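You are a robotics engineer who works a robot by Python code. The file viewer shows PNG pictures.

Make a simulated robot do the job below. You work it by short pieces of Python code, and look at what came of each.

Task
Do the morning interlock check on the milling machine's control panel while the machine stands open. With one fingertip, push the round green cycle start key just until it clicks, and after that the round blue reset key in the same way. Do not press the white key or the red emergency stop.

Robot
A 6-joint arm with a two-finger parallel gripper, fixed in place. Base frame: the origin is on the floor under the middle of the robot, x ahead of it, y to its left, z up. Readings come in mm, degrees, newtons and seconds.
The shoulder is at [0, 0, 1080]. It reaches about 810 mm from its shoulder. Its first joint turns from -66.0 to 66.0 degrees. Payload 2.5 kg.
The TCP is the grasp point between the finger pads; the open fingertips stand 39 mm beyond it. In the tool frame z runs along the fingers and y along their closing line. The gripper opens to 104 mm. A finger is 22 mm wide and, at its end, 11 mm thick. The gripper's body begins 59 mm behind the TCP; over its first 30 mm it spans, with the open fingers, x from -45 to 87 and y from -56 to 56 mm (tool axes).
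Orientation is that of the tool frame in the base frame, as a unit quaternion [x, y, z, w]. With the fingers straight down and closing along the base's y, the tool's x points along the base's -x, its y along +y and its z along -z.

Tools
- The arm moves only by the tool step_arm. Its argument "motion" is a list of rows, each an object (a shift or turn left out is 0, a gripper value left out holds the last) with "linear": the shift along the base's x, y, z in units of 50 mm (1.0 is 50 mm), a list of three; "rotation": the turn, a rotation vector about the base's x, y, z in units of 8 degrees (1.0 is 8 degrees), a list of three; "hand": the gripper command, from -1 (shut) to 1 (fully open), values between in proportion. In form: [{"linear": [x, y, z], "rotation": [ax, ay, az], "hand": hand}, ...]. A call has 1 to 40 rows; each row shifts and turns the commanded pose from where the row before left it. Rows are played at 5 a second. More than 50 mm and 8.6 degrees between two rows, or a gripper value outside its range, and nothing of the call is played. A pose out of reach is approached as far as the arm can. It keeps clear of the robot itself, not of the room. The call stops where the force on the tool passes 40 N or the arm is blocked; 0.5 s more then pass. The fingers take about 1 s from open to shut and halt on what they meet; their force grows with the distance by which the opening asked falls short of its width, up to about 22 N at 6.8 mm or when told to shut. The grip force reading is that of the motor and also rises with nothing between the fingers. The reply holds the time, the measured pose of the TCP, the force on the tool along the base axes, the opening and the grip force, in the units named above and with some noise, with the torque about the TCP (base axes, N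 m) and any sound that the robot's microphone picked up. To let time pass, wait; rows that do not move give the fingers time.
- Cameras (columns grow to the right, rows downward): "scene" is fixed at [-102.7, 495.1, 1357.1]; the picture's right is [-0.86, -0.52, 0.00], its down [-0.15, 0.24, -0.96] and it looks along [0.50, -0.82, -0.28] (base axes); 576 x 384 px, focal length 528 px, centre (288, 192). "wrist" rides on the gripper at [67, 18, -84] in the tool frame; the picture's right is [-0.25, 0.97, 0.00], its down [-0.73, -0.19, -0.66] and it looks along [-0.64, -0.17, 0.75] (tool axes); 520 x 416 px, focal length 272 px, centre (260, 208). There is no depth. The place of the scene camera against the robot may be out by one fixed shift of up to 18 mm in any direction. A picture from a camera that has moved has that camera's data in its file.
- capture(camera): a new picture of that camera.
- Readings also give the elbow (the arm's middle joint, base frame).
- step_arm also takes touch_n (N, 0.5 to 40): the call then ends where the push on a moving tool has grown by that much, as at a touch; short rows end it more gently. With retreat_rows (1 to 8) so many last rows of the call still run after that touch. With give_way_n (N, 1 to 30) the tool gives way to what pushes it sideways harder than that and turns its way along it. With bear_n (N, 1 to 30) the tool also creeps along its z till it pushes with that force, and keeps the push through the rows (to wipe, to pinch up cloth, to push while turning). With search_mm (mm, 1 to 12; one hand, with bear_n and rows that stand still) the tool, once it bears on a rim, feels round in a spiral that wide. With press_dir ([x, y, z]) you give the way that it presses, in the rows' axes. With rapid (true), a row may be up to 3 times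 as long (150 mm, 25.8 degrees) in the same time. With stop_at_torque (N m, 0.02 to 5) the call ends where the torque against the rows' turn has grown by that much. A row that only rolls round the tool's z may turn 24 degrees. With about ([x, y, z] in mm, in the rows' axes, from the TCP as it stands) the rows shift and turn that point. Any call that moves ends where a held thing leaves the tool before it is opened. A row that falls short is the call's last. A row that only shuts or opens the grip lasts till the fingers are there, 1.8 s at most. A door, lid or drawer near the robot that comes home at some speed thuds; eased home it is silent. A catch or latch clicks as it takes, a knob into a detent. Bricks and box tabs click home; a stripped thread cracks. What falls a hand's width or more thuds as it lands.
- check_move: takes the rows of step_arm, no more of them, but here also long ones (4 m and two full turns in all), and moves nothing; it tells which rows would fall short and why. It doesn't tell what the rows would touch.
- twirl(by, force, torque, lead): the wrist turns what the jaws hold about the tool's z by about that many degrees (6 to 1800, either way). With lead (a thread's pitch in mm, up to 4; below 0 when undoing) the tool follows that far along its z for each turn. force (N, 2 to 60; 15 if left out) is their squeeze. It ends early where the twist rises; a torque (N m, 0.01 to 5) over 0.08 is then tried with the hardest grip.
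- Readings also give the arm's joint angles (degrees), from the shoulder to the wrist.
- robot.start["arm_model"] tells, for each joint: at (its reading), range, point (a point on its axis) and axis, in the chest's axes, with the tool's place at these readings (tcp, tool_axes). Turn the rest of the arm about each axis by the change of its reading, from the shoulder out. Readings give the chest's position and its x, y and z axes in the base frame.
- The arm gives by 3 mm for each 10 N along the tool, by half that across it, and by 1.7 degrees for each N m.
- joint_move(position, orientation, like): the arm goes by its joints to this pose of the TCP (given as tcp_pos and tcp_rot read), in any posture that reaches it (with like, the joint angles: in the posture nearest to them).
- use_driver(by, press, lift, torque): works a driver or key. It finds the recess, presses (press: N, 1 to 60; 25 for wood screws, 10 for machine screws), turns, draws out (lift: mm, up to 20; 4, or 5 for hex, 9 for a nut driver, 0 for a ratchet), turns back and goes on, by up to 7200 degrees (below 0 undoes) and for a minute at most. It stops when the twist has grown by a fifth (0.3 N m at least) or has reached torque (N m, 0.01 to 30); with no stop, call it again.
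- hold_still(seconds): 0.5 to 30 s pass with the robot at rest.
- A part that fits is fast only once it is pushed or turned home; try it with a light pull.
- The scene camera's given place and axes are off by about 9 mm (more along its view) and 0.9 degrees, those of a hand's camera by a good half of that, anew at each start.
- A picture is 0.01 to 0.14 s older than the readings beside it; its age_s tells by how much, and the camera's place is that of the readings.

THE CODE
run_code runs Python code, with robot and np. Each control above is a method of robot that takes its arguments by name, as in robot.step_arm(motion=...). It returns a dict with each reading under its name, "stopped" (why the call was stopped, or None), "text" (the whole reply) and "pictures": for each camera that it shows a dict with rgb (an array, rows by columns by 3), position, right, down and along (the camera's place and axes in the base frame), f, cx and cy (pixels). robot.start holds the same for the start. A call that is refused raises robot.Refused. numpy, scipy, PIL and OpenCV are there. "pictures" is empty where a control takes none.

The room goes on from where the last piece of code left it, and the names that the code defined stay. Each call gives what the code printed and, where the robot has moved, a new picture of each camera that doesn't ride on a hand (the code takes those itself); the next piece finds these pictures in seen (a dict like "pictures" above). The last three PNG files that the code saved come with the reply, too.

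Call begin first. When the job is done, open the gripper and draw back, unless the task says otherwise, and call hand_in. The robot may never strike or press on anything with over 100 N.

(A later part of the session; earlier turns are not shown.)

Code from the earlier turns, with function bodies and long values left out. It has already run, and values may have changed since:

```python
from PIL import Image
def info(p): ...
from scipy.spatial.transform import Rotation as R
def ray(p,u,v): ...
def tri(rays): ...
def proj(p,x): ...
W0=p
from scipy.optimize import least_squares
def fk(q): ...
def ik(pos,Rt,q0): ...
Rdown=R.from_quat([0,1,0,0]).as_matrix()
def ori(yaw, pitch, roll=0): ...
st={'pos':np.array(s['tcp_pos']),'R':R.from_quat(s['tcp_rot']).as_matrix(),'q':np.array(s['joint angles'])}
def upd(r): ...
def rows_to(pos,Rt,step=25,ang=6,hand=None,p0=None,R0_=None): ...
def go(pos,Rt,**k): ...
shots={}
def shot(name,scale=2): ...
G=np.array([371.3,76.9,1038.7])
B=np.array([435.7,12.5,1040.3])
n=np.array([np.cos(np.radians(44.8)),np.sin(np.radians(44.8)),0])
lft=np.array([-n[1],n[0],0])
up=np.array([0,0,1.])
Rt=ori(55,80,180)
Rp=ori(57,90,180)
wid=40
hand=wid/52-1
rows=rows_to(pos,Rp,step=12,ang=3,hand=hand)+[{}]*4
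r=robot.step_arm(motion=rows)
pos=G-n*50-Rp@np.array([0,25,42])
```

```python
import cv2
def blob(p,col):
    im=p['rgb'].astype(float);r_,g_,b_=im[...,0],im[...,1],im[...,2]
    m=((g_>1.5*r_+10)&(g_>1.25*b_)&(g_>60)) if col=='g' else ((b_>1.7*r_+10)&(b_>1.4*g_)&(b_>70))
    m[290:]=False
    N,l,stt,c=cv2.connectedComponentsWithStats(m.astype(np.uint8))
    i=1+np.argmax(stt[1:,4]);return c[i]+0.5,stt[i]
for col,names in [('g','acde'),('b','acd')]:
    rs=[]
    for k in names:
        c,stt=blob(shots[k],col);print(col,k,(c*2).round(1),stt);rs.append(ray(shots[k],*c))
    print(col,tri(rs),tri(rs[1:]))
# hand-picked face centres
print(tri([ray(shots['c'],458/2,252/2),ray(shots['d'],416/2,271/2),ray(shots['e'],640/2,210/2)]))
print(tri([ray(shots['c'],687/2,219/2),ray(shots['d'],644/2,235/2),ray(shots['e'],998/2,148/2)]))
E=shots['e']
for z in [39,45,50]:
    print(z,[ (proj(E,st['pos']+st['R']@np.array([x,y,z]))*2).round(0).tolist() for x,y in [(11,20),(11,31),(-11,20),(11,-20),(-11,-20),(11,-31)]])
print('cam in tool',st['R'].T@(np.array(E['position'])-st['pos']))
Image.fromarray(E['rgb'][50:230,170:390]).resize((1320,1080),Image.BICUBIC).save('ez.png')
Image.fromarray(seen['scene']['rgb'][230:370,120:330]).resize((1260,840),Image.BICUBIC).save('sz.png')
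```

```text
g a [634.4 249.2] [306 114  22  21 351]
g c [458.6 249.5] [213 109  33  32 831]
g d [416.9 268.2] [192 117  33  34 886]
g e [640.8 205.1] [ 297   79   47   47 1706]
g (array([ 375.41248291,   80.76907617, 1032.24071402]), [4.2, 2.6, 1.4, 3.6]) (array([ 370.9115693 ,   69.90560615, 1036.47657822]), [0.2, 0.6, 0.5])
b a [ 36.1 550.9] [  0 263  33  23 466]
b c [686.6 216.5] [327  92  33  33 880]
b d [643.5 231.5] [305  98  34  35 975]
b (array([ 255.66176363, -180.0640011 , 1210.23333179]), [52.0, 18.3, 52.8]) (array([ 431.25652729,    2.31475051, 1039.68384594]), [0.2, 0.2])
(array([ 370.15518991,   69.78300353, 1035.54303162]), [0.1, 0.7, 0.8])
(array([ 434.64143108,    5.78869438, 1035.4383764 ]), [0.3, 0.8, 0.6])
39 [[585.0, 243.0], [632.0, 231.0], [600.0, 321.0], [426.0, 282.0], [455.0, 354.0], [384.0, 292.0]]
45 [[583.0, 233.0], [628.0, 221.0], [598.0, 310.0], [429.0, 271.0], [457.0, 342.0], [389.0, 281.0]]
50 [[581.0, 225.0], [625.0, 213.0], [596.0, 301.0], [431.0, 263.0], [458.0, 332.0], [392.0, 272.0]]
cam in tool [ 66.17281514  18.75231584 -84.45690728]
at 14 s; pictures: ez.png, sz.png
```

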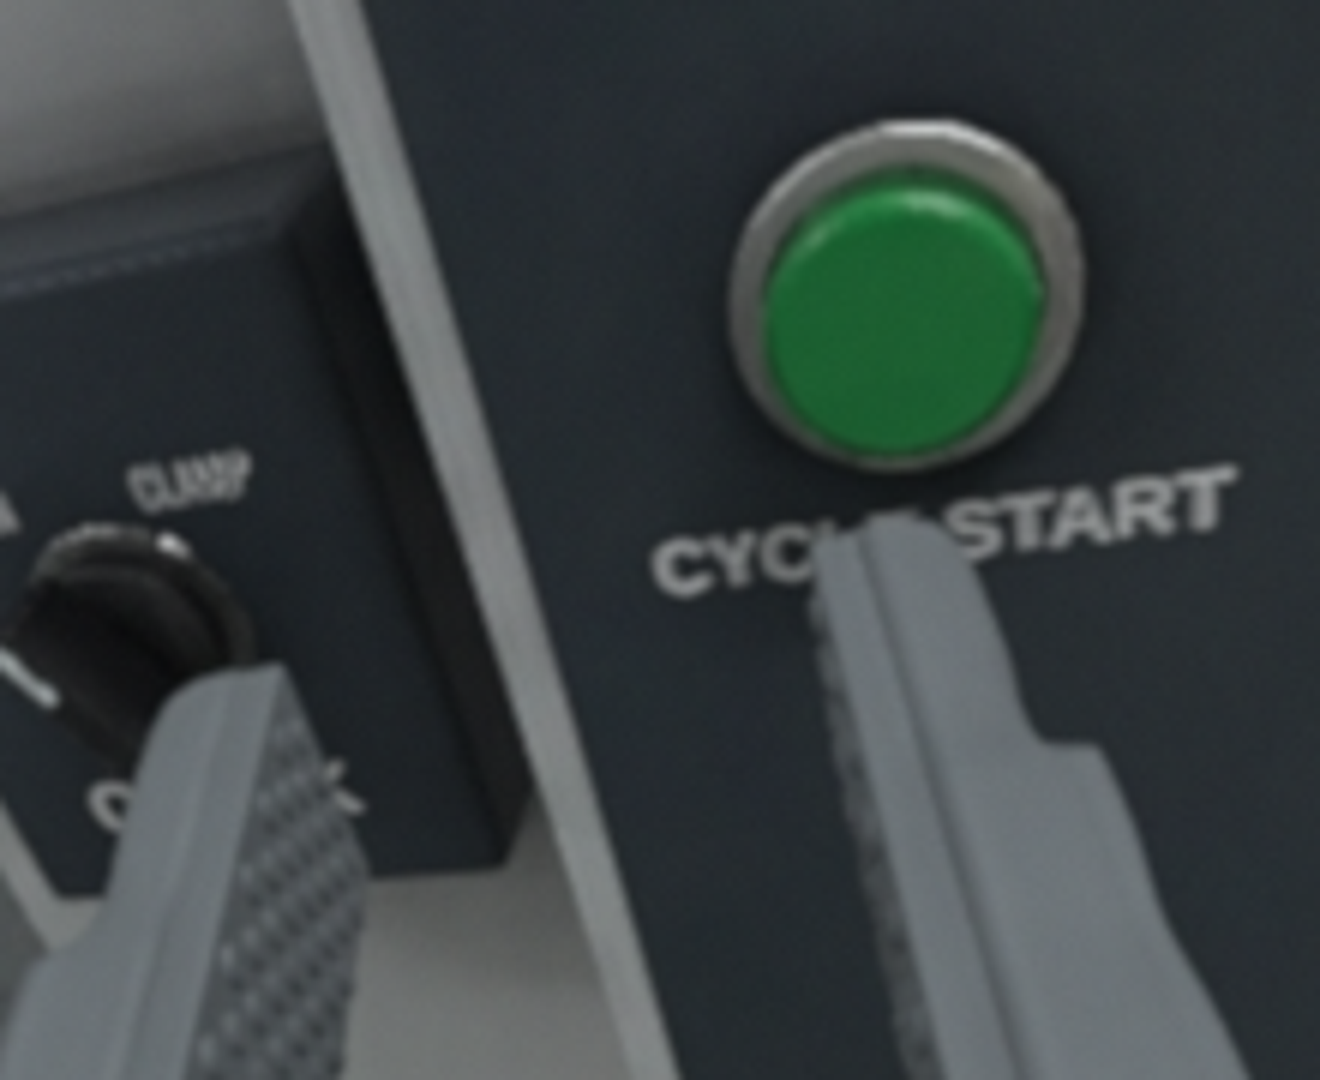

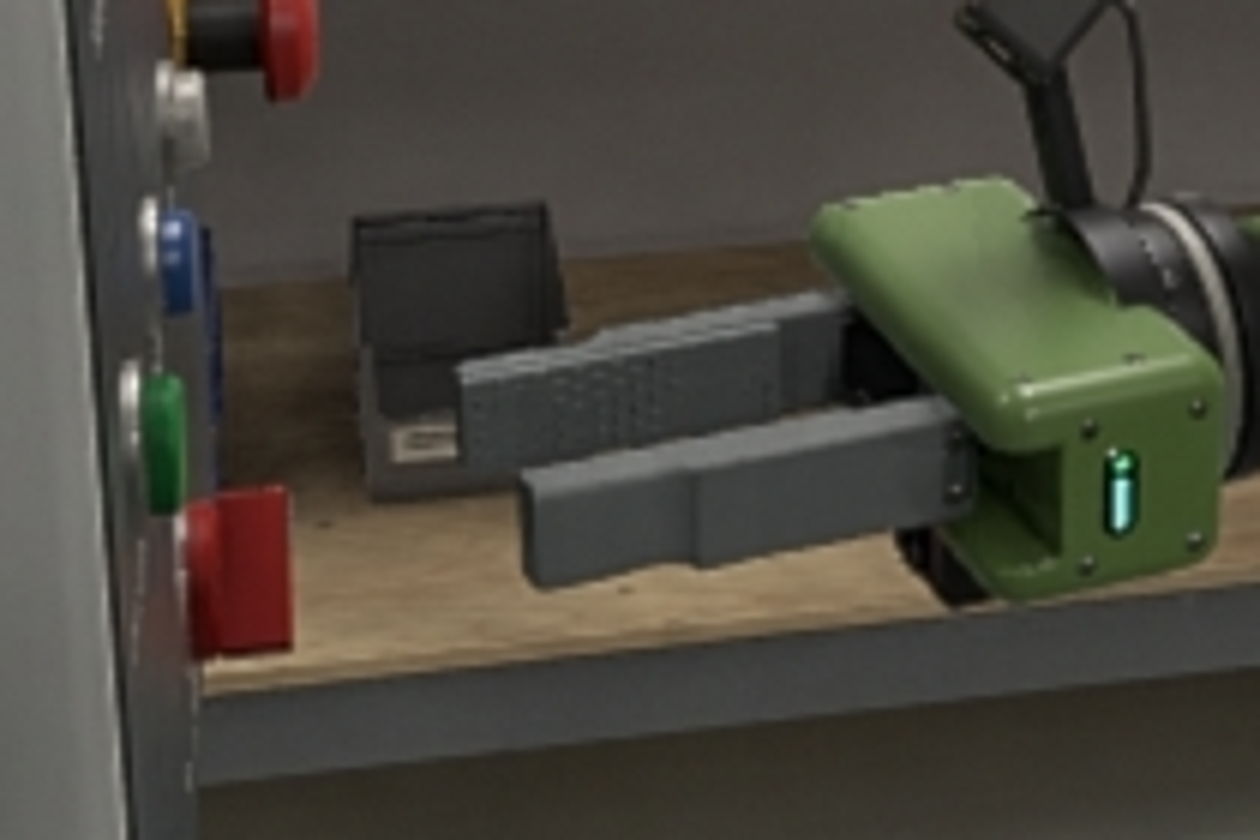

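```python
# tool pose per shot, recovered from camera data with the nominal mount
def camR(p): return np.array([p['right'],p['down'],p['along']]).T
Cn=np.array([67,18,-84.])
Rn=R.from_matrix(np.array([[-0.253,0.967,0.001],[-0.73,-0.191,-0.656],[-0.634,-0.167,0.755]]).T).as_matrix()
Rn=R.from_matrix(np.mean([Rdown.T@camR(W0),st['R'].T@camR(E)],0)).as_matrix()
shots['0']=W0
def toolpose(p):
    Rt=R.from_matrix(camR(p)).as_matrix()@Rn.T;return np.array(p['position'])-Rt@Cn,Rt
obs={ # 2x pixel coordinates
'G':{'0':(833,214),'a':(633,246),'c':(458,252),'d':(416,271),'e':(640,209)},
'B':{'0':(722,331),'a':(500,281),'c':(687,219),'d':(644,235),'e':(998,148)},
'W':{'0':(637,417),'a':(378,311),'c':(981,179),'d':(957,185)},
'screw':{'0':(792,97),'a':(649,80),'b':(402,64),'c':(484,453),'d':(460,503),'e':(599,510)},
'corner':{'a':(660,67),'b':(390,70),'c':(477,460),'e':(585,521)},
'boxTL':{'a':(918,239),'c':(166,226),'d':(162,258),'e':(254,215)},
'screw2':{'b':(388,83),'c':(497,524),'d':(493,594),'e':(569,610)},
'foot':{'b':(487,149),'c':(595,650)},
}
fing=[((11,52),(744,225),0),((-11,52),(744,301),0),((11,-52),(324,327),0),((-11,-52),(359,388),0),
      ((11,20),(613,281),1),((11,-20),(433,322),1),((-11,-20),(463,390),1)]
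names=list(obs)
X0=[tri([ray(shots[k],u/2,v/2) for k,(u,v) in obs[nm].items()])[0] for nm in names]
def pc(x,Pt):
    Rc=Rn@R.from_rotvec(np.radians(x[3:6])).as_matrix();d=Rc.T@(Pt-(Cn+x[:3]))
    return np.array([260+272.1*d[0]/d[2],208+272.1*d[1]/d[2]])
def res(x,usef=1):
    o=[]
    for i,nm in enumerate(names):
        X=x[9+3*i:12+3*i]
        for k,uv in obs[nm].items():
            t,Rt=toolpose(shots[k]);o+=list(pc(x,Rt.T@(X-t))-np.array(uv)/2)
    for (fx,fy),uv,j in fing:
        o+=list(usef*(pc(x,np.array([np.sign(fx)*x[8],fy,x[6+j]]))-np.array(uv)/2))
    o+=list(x[:3]/5)+list(x[3:6]/0.6)+[(x[6]-39)/1.5,(x[7]-39)/10,(x[8]-11)/1]
    return np.array(o)
for usef in [0,1]:
    o=least_squares(res,np.r_[np.zeros(6),39,39,11,np.ravel(X0)],args=(usef,),loss='soft_l1')
    print(o.x[:9].round(2),np.sqrt(np.mean(o.fun**2)).round(2));print(dict(zip(names,o.x[9:].reshape(-1,3).round(1).tolist())));print(o.fun.round(1))
cal=o.x.copy()
```

```text
[ 3.23 -1.93 -0.58  0.13 -0.27 -0.21 39.   39.   11.  ] 0.46
{'G': [367.5, 71.0, 1039.6], 'B': [432.7, 7.7, 1039.0], 'W': [494.2, -58.1, 1041.2], 'screw': [343.7, 102.3, 883.5], 'corner': [339.0, 113.6, 867.7], 'boxTL': [275.6, 237.9, 1046.9], 'screw2': [344.8, 217.5, 621.2], 'foot': [379.6, 210.3, 43.0]}
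[-0.4  0.3  1.1  0.5  0.1  0.6  0.5  0.8 -0.4 -0.9  0.1 -0.4  0.5 -0.
  0.1  0.2  0.6  1.  -0.2 -1.1 -0.3 -0.1 -0.3  0.1  0.3 -1.1 -0.4  0.8
 -0.1  0.3 -0.2 -0.6  0.  -0.6 -0.2  0.8 -0.2 -0.1 -0.1 -0.4 -0.2 -0.1
  1.5 -1.2 -0.5  1.1 -0.5 -0.4  0.2  0.3 -0.6  0.7  0.2  0.2  0.4 -0.5
 -0.1  0.  -0.1 -0.2 -0.   0.3  0.2 -0.1  0.1 -0.1 -0.1  0.1 -0.  -0.
 -0.   0.   0.  -0.   0.  -0.  -0.  -0.   0.  -0.   0.  -0.   0.6 -0.4
 -0.1  0.2 -0.4 -0.4  0.   0.   0. ]
[ 1.07 -1.74  0.24  0.37 -0.33 -0.18 37.16 25.5  10.21] 0.64
{'G': [368.1, 71.4, 1038.5], 'B': [433.4, 8.5, 1037.5], 'W': [494.2, -57.6, 1040.1], 'screw': [344.1, 102.3, 883.7], 'corner': [339.6, 114.3, 867.1], 'boxTL': [276.4, 238.6, 1046.1], 'screw2': [345.6, 216.6, 625.6], 'foot': [380.2, 205.9, 72.4]}
[-0.1  0.   0.8  0.2  0.1  0.5  0.5  0.9 -0.1 -1.2  0.7 -0.5  0.3 -0.4
 -0.   0.2  0.7  1.3 -0.1 -1.3 -0.  -0.3 -0.5 -0.3  0.3 -1.4 -0.3  0.7
  0.1  0.6 -0.4 -0.3 -0.3 -0.8 -0.4  1.  -0.4  0.3  0.1 -0.2 -0.3  0.2
  1.1 -1.4 -0.7  1.3 -0.5 -0.1  0.1  0.2 -0.6  0.6  0.3  0.3  0.4 -0.6
 -0.4  0.  -0.1 -0.1 -0.1  0.3  0.5 -0.1 -0.   0.   0.  -0.  -0.1 -0.
 -0.2  1.3 -0.  -0.7 -0.  -0.6 -2.5  0.5  1.2  0.   0.4 -0.1  0.2 -0.3
  0.   0.6 -0.6 -0.3 -1.2 -1.3 -0.8]
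at 14 s; pictures: none, as the robot has not moved
```

```python
G=np.array([368.0,71.2,1038.8]);B=np.array([433.2,8.2,1038.0])
n=np.array([np.cos(np.radians(45.3)),np.sin(np.radians(45.3)),0]);lft=np.array([-n[1],n[0],0])
tip=np.array([0,26.5,26.5])
pos=G-n*12-Rp@tip
go(pos,Rp,step=8)
r=robot.step_arm(motion=[{}]*3);upd(r);print(r['text'])
def rel(K):
    d=st['pos']+st['R']@tip-K;return np.array([d@n,d@lft,d[2]]).round(1)
print('tip rel key (in,left,up)',rel(G))
p=shot('f')
Image.fromarray(p['rgb'][50:230,190:410]).resize((1100,900),Image.BICUBIC).save('fz.png')
sc=robot.capture(camera='scene')['pictures']['scene']
Image.fromarray(sc['rgb'][250:350,120:270]).resize((1200,800),Image.BICUBIC).save('sz.png')
```

```text
time: 15.8
tcp_pos: [323.8, 55.3, 1038.2]
tcp_rot: [0.621, 0.336, 0.622, -0.338]
ft_force: [-0.1, 0.1, -0.2]
moment: [0.01, 0.04, 0.01]
gripper_width: 39.9
finger_force: 0.0
joint angles: [29.8, 41.4, 0.0, 143.7, 57.6, 110.2, -40.7]
elbow: [209.3, -117.5, 1308.8]
joints allow a turn about the tool's z of: [210.0, -130.0]
chest position: [0.5, -0.5, 1079.4]
chest axes: [[1.0, 0.0, 0.0], [0.0, 1.0, 0.0], [0.0, 0.0, 1.0]]
time: 16.4
tcp_pos: [323.6, 55.0, 1038.2]
tcp_rot: [0.621, 0.337, 0.622, -0.337]
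ft_force: [-0.4, -1.2, 0.4]
mean force: [0.05, 0.02, -0.11]
moment: [-0.03, 0.0, 0.03]
gripper_width: 39.9
finger_force: 0.1
joint angles: [29.8, 41.4, 0.0, 143.8, 57.6, 110.2, -40.7]
elbow: [209.3, -117.5, 1308.8]
joints allow a turn about the tool's z of: [210.0, -130.0]
chest position: [0.5, -0.5, 1079.4]
chest axes: [[1.0, 0.0, 0.0], [0.0, 1.0, 0.0], [0.0, 0.0, 1.0]]
tip rel key (in,left,up) [-11.4  -0.4  -0.5]
at 16 s; pictures: scene, f.png, fz.png, sz.png
```

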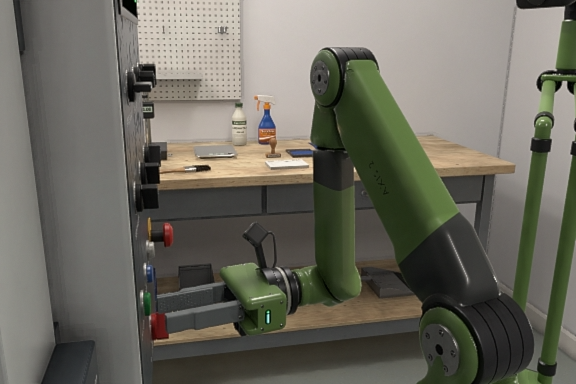

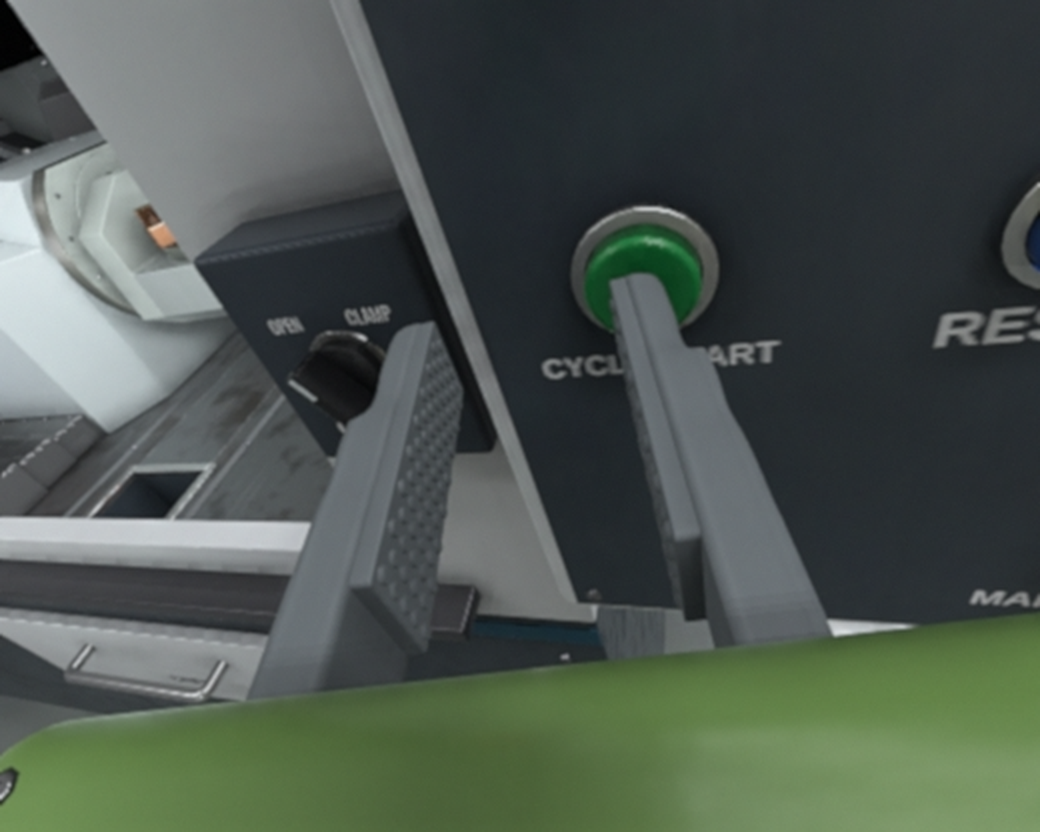

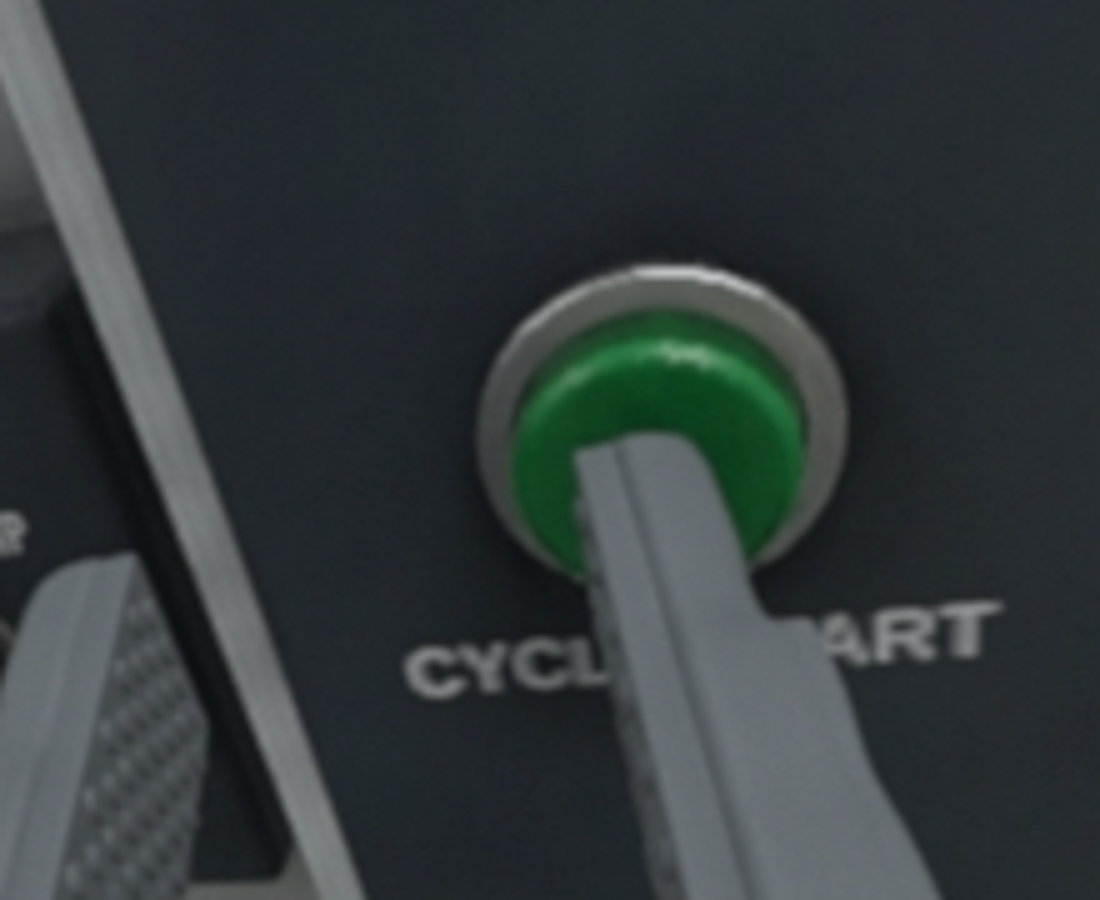

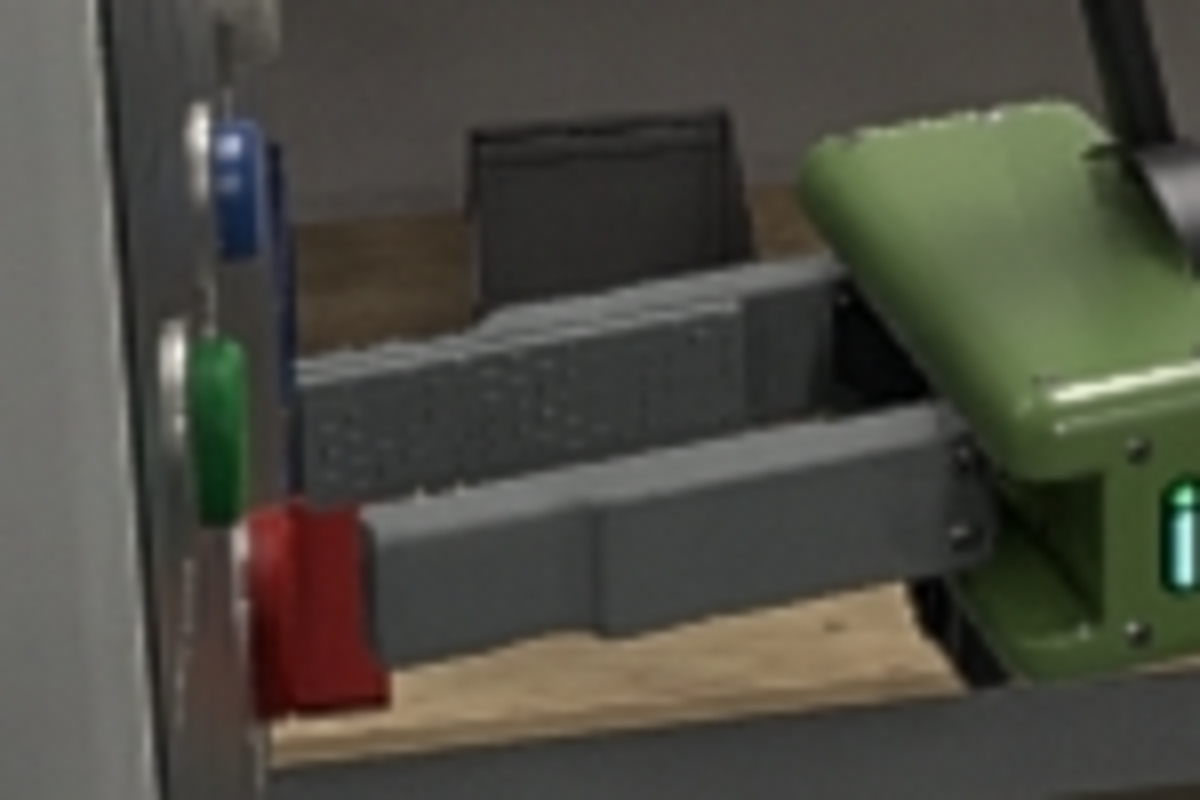

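```python
std=('time','tcp_pos','tcp_rot','ft_force','mean force','moment','gripper_width','finger_force','joint angles','elbow','joints allow','chest')
def extra(r): return [l for l in r['text'].split('\n') if l.strip() and not l.startswith(std)]
def stepn(d,still=2):
    r=robot.step_arm(motion=[{'linear':(n*d/50).tolist()}]+[{}]*still);upd(r);return r
def press(K,first=4,fmax=10,dmax=24):
    tot=0;why='depth limit';d=first
    try:
        while tot<dmax:
            r=stepn(d);tot+=d
            F=np.array(r.get('mean force',r['ft_force']));f=-F@n;ex=extra(r)
            print(r['time'],round(tot,1),rel(K),'push',round(f,2),F.round(1),ex,r['stopped'])
            if any('click' in e.lower() for e in ex): why='click';break
            if ex or r['stopped']: why='other';break
            if f>fmax: why='force';break
            d=0.4 if f>0.6 else 0.7
    finally:
        r=robot.step_arm(motion=[{'linear':(-n*tot/3/50).tolist()}]*3+[{}]*2);upd(r)
        print('back',why,r['time'],rel(K),r.get('mean force'),extra(r))
    return why
press(G)
p=shot('g')
```

```text
17.1 4 [-7.5 -0.2  0. ] push -0.09 [-0.1  0.2 -0.2] [] None
17.8 4.7 [-5.4 -0.7  0.2] push -0.08 [ 0.1 -0.   0.1] [] None
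18.5 5.4 [-5.5 -0.8  0.2] push -0.02 [ 0.2 -0.1 -0.3] [] None
19.2 6.1 [-5.4  0.3  0.3] push -0.37 [ 0.4  0.1 -0.2] [] None
19.9 6.8 [-4.3 -0.1 -1.5] push 1.19 [-1.1 -0.6  0.3] [] None
20.6 7.2 [-4.2 -0.1 -1.4] push 1.12 [-1.2 -0.4 -0.8] [] None
21.3 7.6 [-3.7 -0.1 -1.5] push 1.52 [-1.5 -0.6  0. ] [] None
22.0 8.0 [-3.7 -0.3 -1.5] push 1.61 [-2.  -0.2 -0.4] [] None
22.7 8.4 [-4.1 -0.4  0.6] push 1.8 [-1.9 -0.7 -0. ] [] None
23.4 8.8 [-3.7 -0.4  0.7] push 2.53 [-2.6 -0.9 -0.3] [] None
24.1 9.2 [-3.5 -0.4  0.7] push 2.19 [-2.5 -0.6 -0.2] [] None
24.8 9.6 [-1.8  0.2  0.9] push 2.49 [-1.9 -1.6 -0.2] [] None
25.5 10.0 [-1.6 -0.   0.9] push 2.53 [-2.8 -0.8  0. ] [] None
26.2 10.4 [-1.6 -0.   0.9] push 2.64 [-2.9 -0.9 -0.3] [] None
26.9 10.8 [-1.8 -1.1 -0.1] push 3.32 [-3.8 -0.9 -0.1] ['heard: click'] None
back click 28.0 [-11.7  -0.9   1.9] [0.32, -0.11, -0.15] []
at 28 s; pictures: scene, g.png
```

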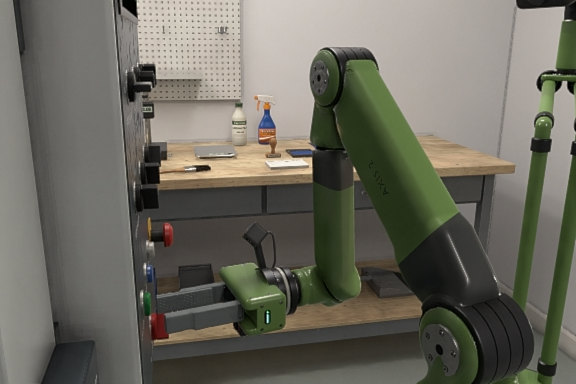

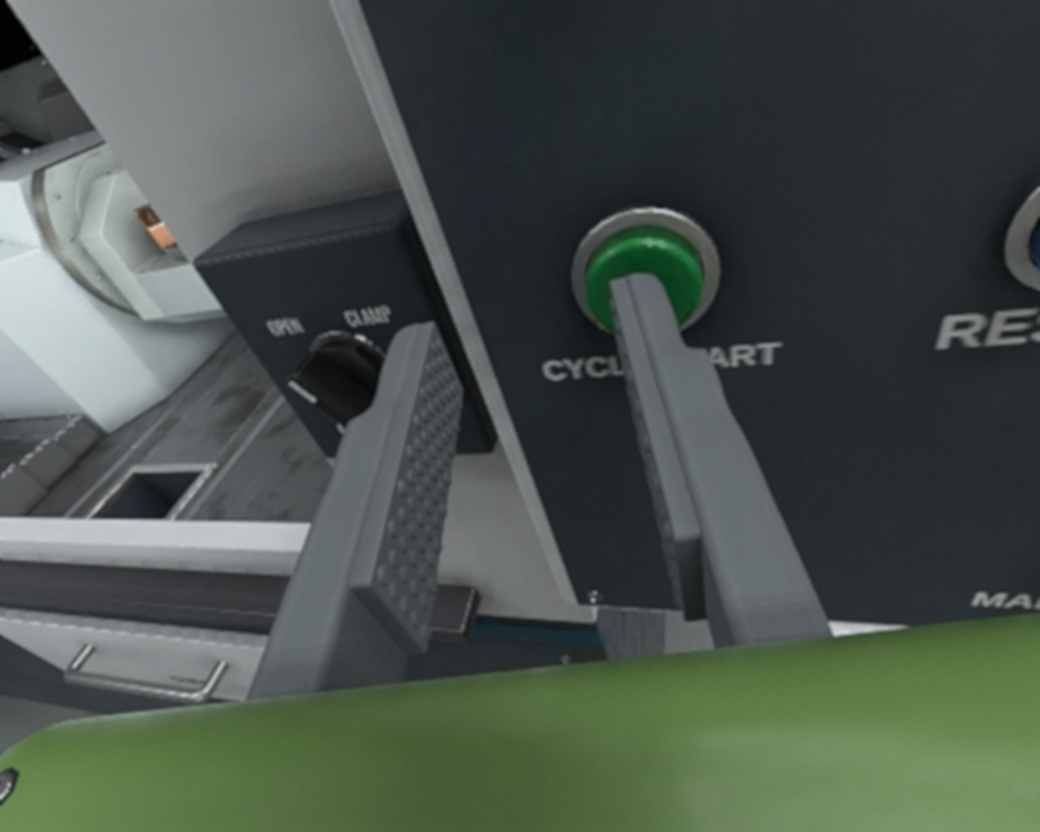

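```python
go(G-n*40-Rp@tip,Rp,step=10)
go(B-n*40-Rp@tip,Rp,step=15)
shot('h')
go(B-n*13-Rp@tip,Rp,step=7)
r=robot.step_arm(motion=[{}]*3);upd(r);print(rel(B),r['mean force'])
p=shot('i')
sc=robot.capture(camera='scene')['pictures']['scene']
Image.fromarray(sc['rgb'][220:320,120:270]).resize((1200,800),Image.BICUBIC).save('sz.png')
```

```text
time: 29.1
tcp_pos: [301.8, 35.6, 1037.6]
tcp_rot: [0.619, 0.342, 0.621, -0.337]
ft_force: [-0.3, -0.4, 1.0]
moment: [0.02, -0.01, 0.02]
gripper_width: 39.9
finger_force: 0.1
joint angles: [36.4, 41.6, 0.0, 144.9, 51.4, 108.8, -41.9]
elbow: [194.8, -142.2, 1310.2]
joints allow a turn about the tool's z of: [210.0, -130.0]
chest position: [0.5, -0.5, 1079.4]
chest axes: [[1.0, 0.0, 0.0], [0.0, 1.0, 0.0], [0.0, 0.0, 1.0]]
time: 30.9
tcp_pos: [370.7, -28.9, 1036.8]
tcp_rot: [0.62, 0.337, 0.622, -0.338]
ft_force: [0.0, 0.7, 0.4]
moment: [0.03, -0.05, -0.01]
gripper_width: 39.9
finger_force: 0.0
joint angles: [38.5, 44.3, 0.0, 125.0, 48.4, 111.2, -25.5]
elbow: [196.4, -156.7, 1295.3]
joints allow a turn about the tool's z of: [190.0, -140.0]
chest position: [0.5, -0.5, 1079.4]
chest axes: [[1.0, 0.0, 0.0], [0.0, 1.0, 0.0], [0.0, 0.0, 1.0]]
time: 32.2
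tcp_pos: [386.3, -8.7, 1037.8]
tcp_rot: [0.621, 0.337, 0.622, -0.338]
ft_force: [0.7, -0.9, -0.3]
moment: [-0.01, 0.0, 0.02]
gripper_width: 39.9
finger_force: 0.1
joint angles: [33.9, 44.2, 0.0, 124.7, 53.7, 109.9, -24.4]
elbow: [207.2, -138.6, 1297.3]
joints allow a turn about the tool's z of: [190.0, -140.0]
chest position: [0.5, -0.5, 1079.4]
chest axes: [[1.0, 0.0, 0.0], [0.0, 1.0, 0.0], [0.0, 0.0, 1.0]]
[-13.8   0.7  -0.1] [0.0, 0.09, 0.16]
at 33 s; pictures: scene, h.png, i.png, sz.png
```

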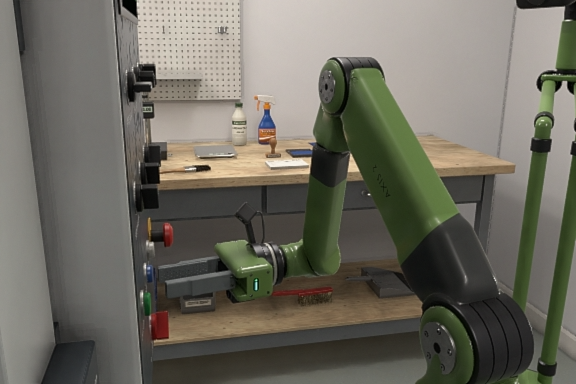

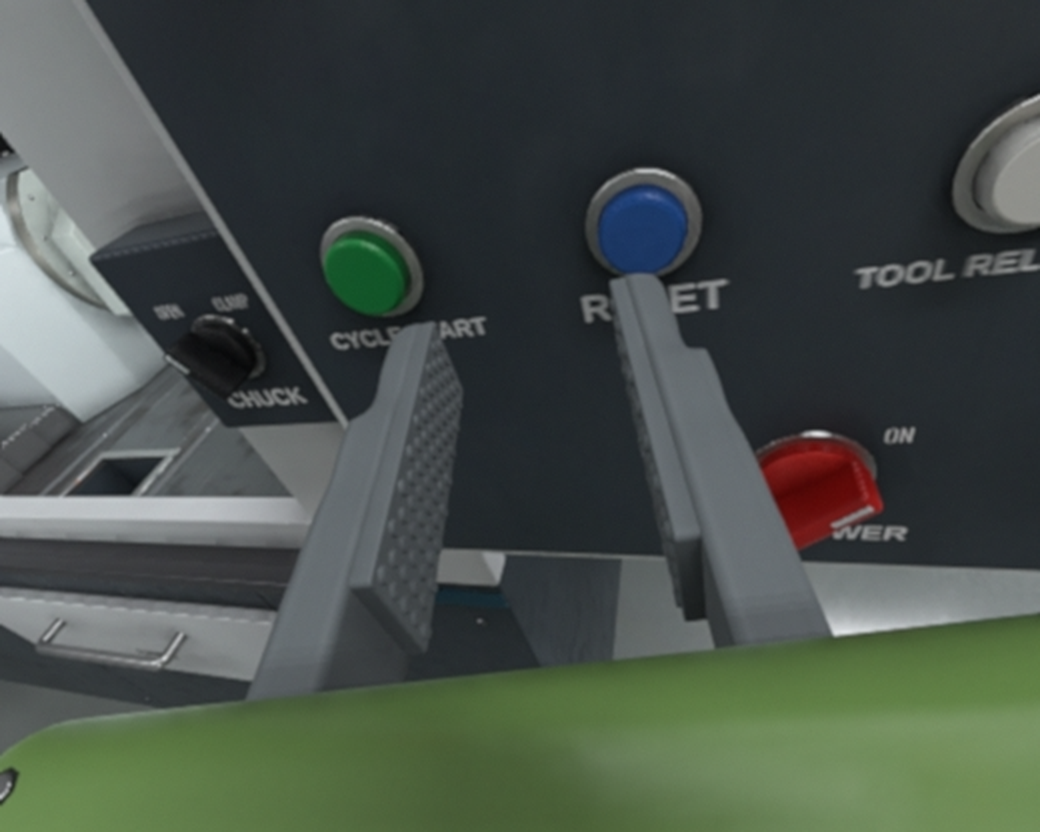

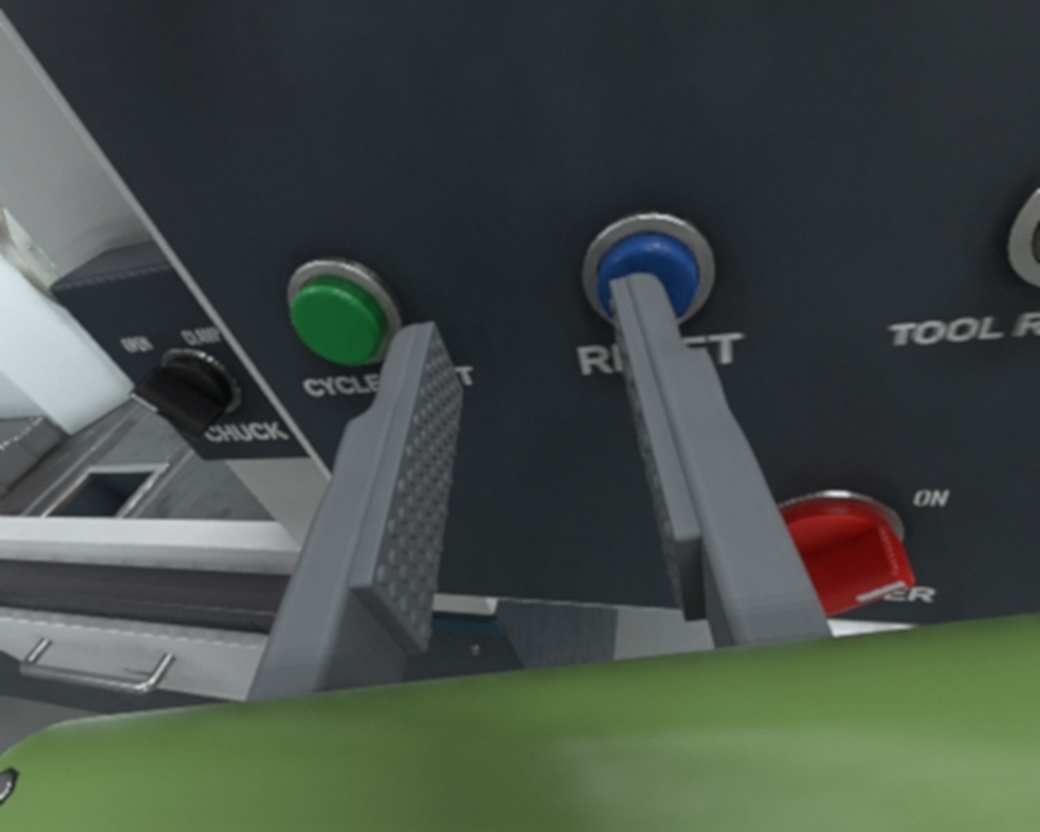

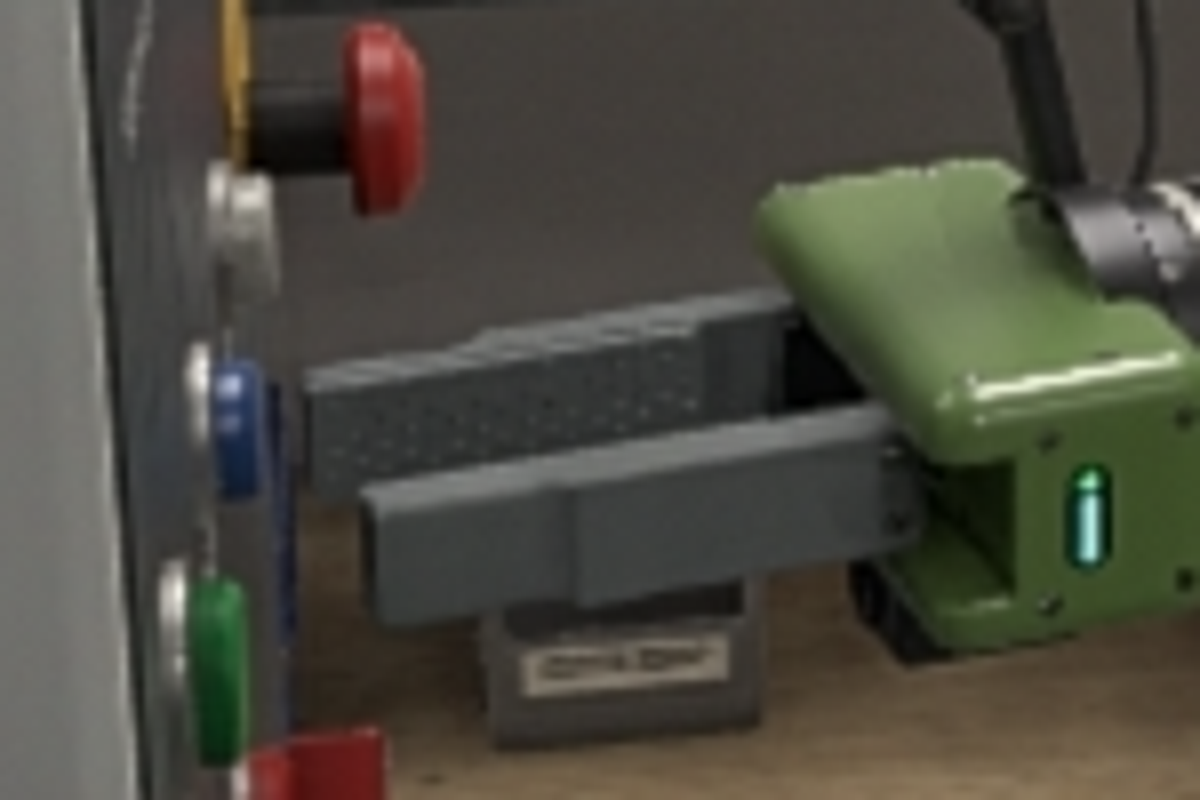

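```python
r=robot.step_arm(motion=[{'linear':(-lft*1.0/50).tolist()},{}]);upd(r)
press(B,first=5)
p=shot('j')
```

```text
34.1 5 [-7.9 -0.5  0.2] push -0.19 [-0.1  0.3 -0.2] [] None
34.8 5.7 [-7.1 -0.2  0.5] push -0.25 [0.3 0.  0.4] [] None
35.5 6.4 [-7.1 -0.1  0.5] push 0.24 [-0.4  0.   0. ] [] None
36.2 7.1 [-7.  -1.3  0.6] push 0.36 [-0.4 -0.1  0.1] [] None
36.9 7.8 [-5.2  0.1  1. ] push 1.6 [-0.4 -1.8 -0.2] [] None
37.6 8.2 [-5.1  0.2  1. ] push 2.23 [-0.9 -2.2 -0.1] [] None
38.3 8.6 [-5.   0.1  1. ] push 1.58 [-0.4 -1.8 -0.2] [] None
39.0 9.0 [-4.7 -0.1  0.9] push 2.08 [-1.8 -1.1 -0.1] [] None
39.7 9.4 [-4.  -0.   0.7] push 2.04 [-0.9 -2.  -0.4] [] None
40.4 9.8 [-4.1  0.   0.6] push 2.51 [-1.2 -2.4 -0.2] [] None
41.1 10.2 [-4.1  0.4  0. ] push 3.34 [-1.6 -3.1 -0.7] ['heard: click'] None
back click 42.4 [-13.3   0.2   1.9] [-0.3, -0.09, -0.35] []
at 42 s; pictures: scene, j.png
```

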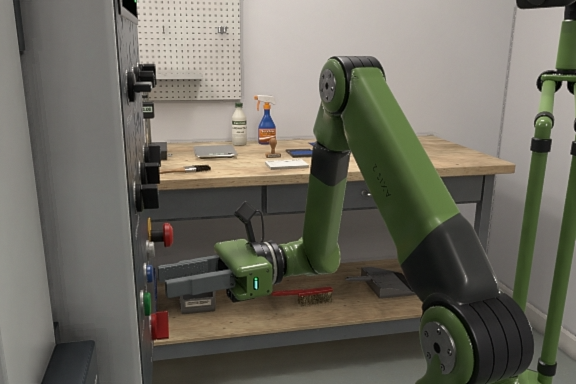

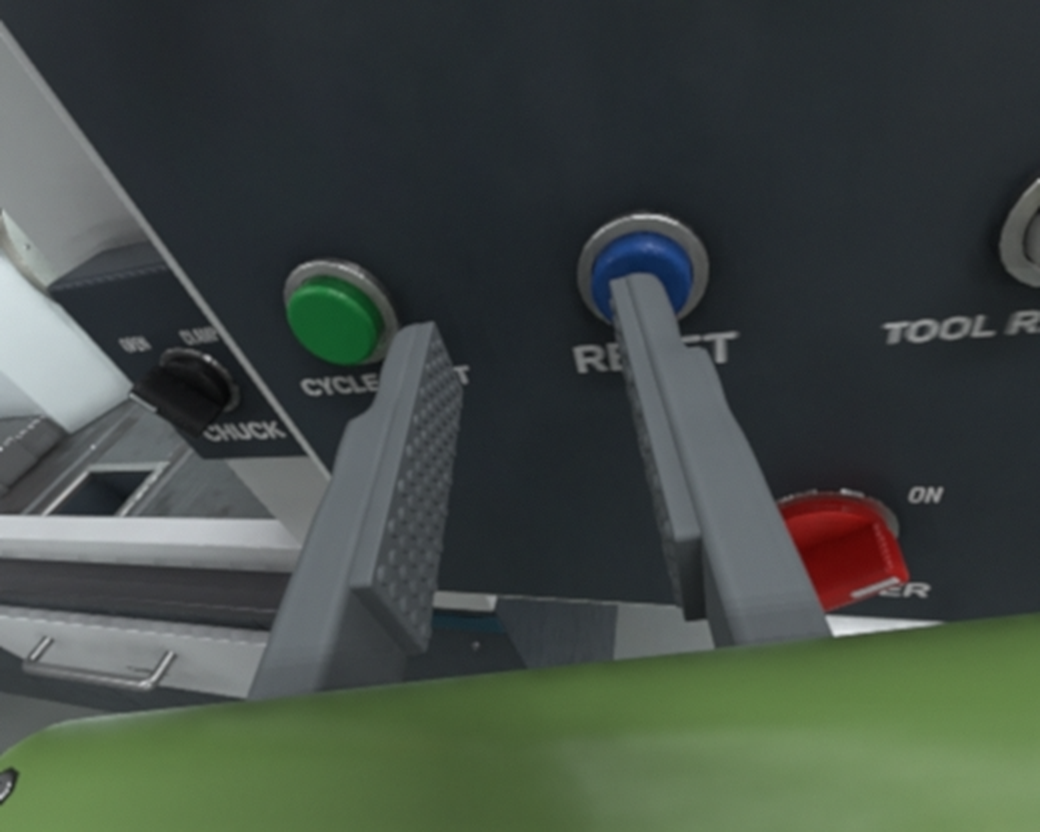

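```python
go(st['pos']-n*80,Rp,step=15)
Rt=ori(55,80,180);pos=(G+B)/2-n*175+up*50-lft*10
rows=rows_to(pos,Rt,step=15,ang=4,hand=1.0)+[{}]*4
ck=robot.check_move(motion=rows)['text'];print(ck)
if 'every row is in reach' in ck:
    r=robot.step_arm(motion=rows);upd(r);print(r['text'])
shot('k')
```

```text
time: 44.0
tcp_pos: [329.8, -66.8, 1038.6]
tcp_rot: [0.62, 0.339, 0.621, -0.339]
ft_force: [0.6, -0.3, -0.2]
moment: [-0.02, -0.02, 0.01]
gripper_width: 40.0
finger_force: 0.1
joint angles: [48.1, 43.9, 0.0, 125.5, 37.6, 113.6, -27.3]
elbow: [166.4, -184.8, 1298.2]
joints allow a turn about the tool's z of: [200.0, -140.0]
chest position: [0.5, -0.5, 1079.4]
chest axes: [[1.0, 0.0, 0.0], [0.0, 1.0, 0.0], [0.0, 0.0, 1.0]]
every row is in reach
time: 45.8
tcp_pos: [284.9, -91.4, 1090.4]
tcp_rot: [0.681, 0.351, 0.57, -0.297]
ft_force: [0.5, 0.0, -0.1]
mean force: [-0.12, -0.52, -0.16]
moment: [-0.01, 0.0, 0.03]
gripper_width: 104.0
finger_force: 0.0
joint angles: [57.1, 27.0, 0.0, 129.2, 31.1, 108.8, -12.7]
elbow: [95.9, -143.7, 1362.6]
joints allow a turn about the tool's z of: [180.0, -160.0]
chest position: [0.5, -0.5, 1079.4]
chest axes: [[1.0, 0.0, 0.0], [0.0, 1.0, 0.0], [0.0, 0.0, 1.0]]
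at 46 s; pictures: scene, k.png
```

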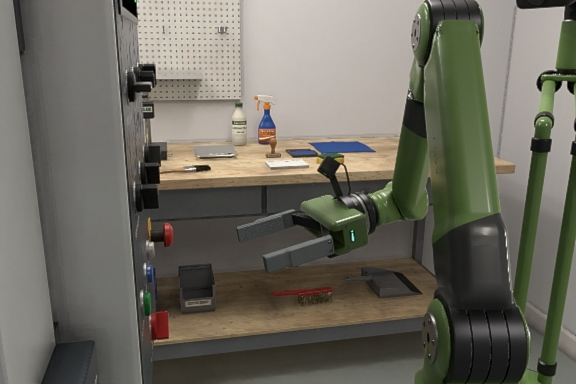

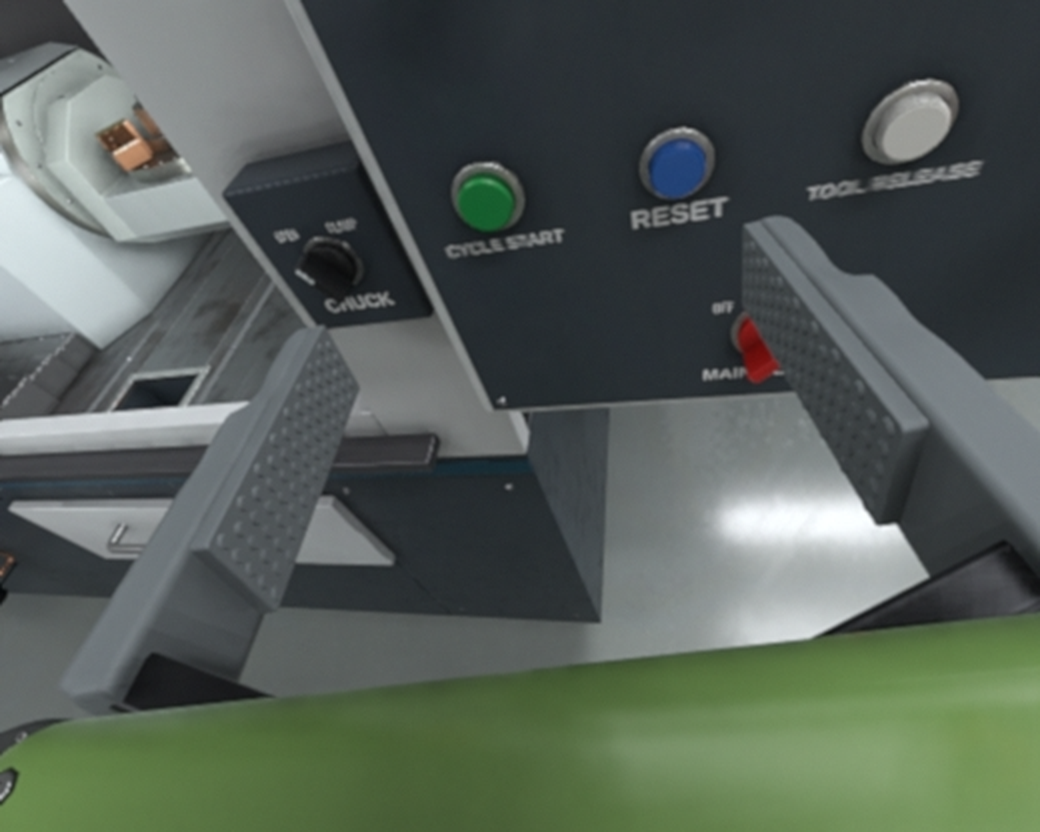

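Request:
hand_in()

```text
Handed in.
```

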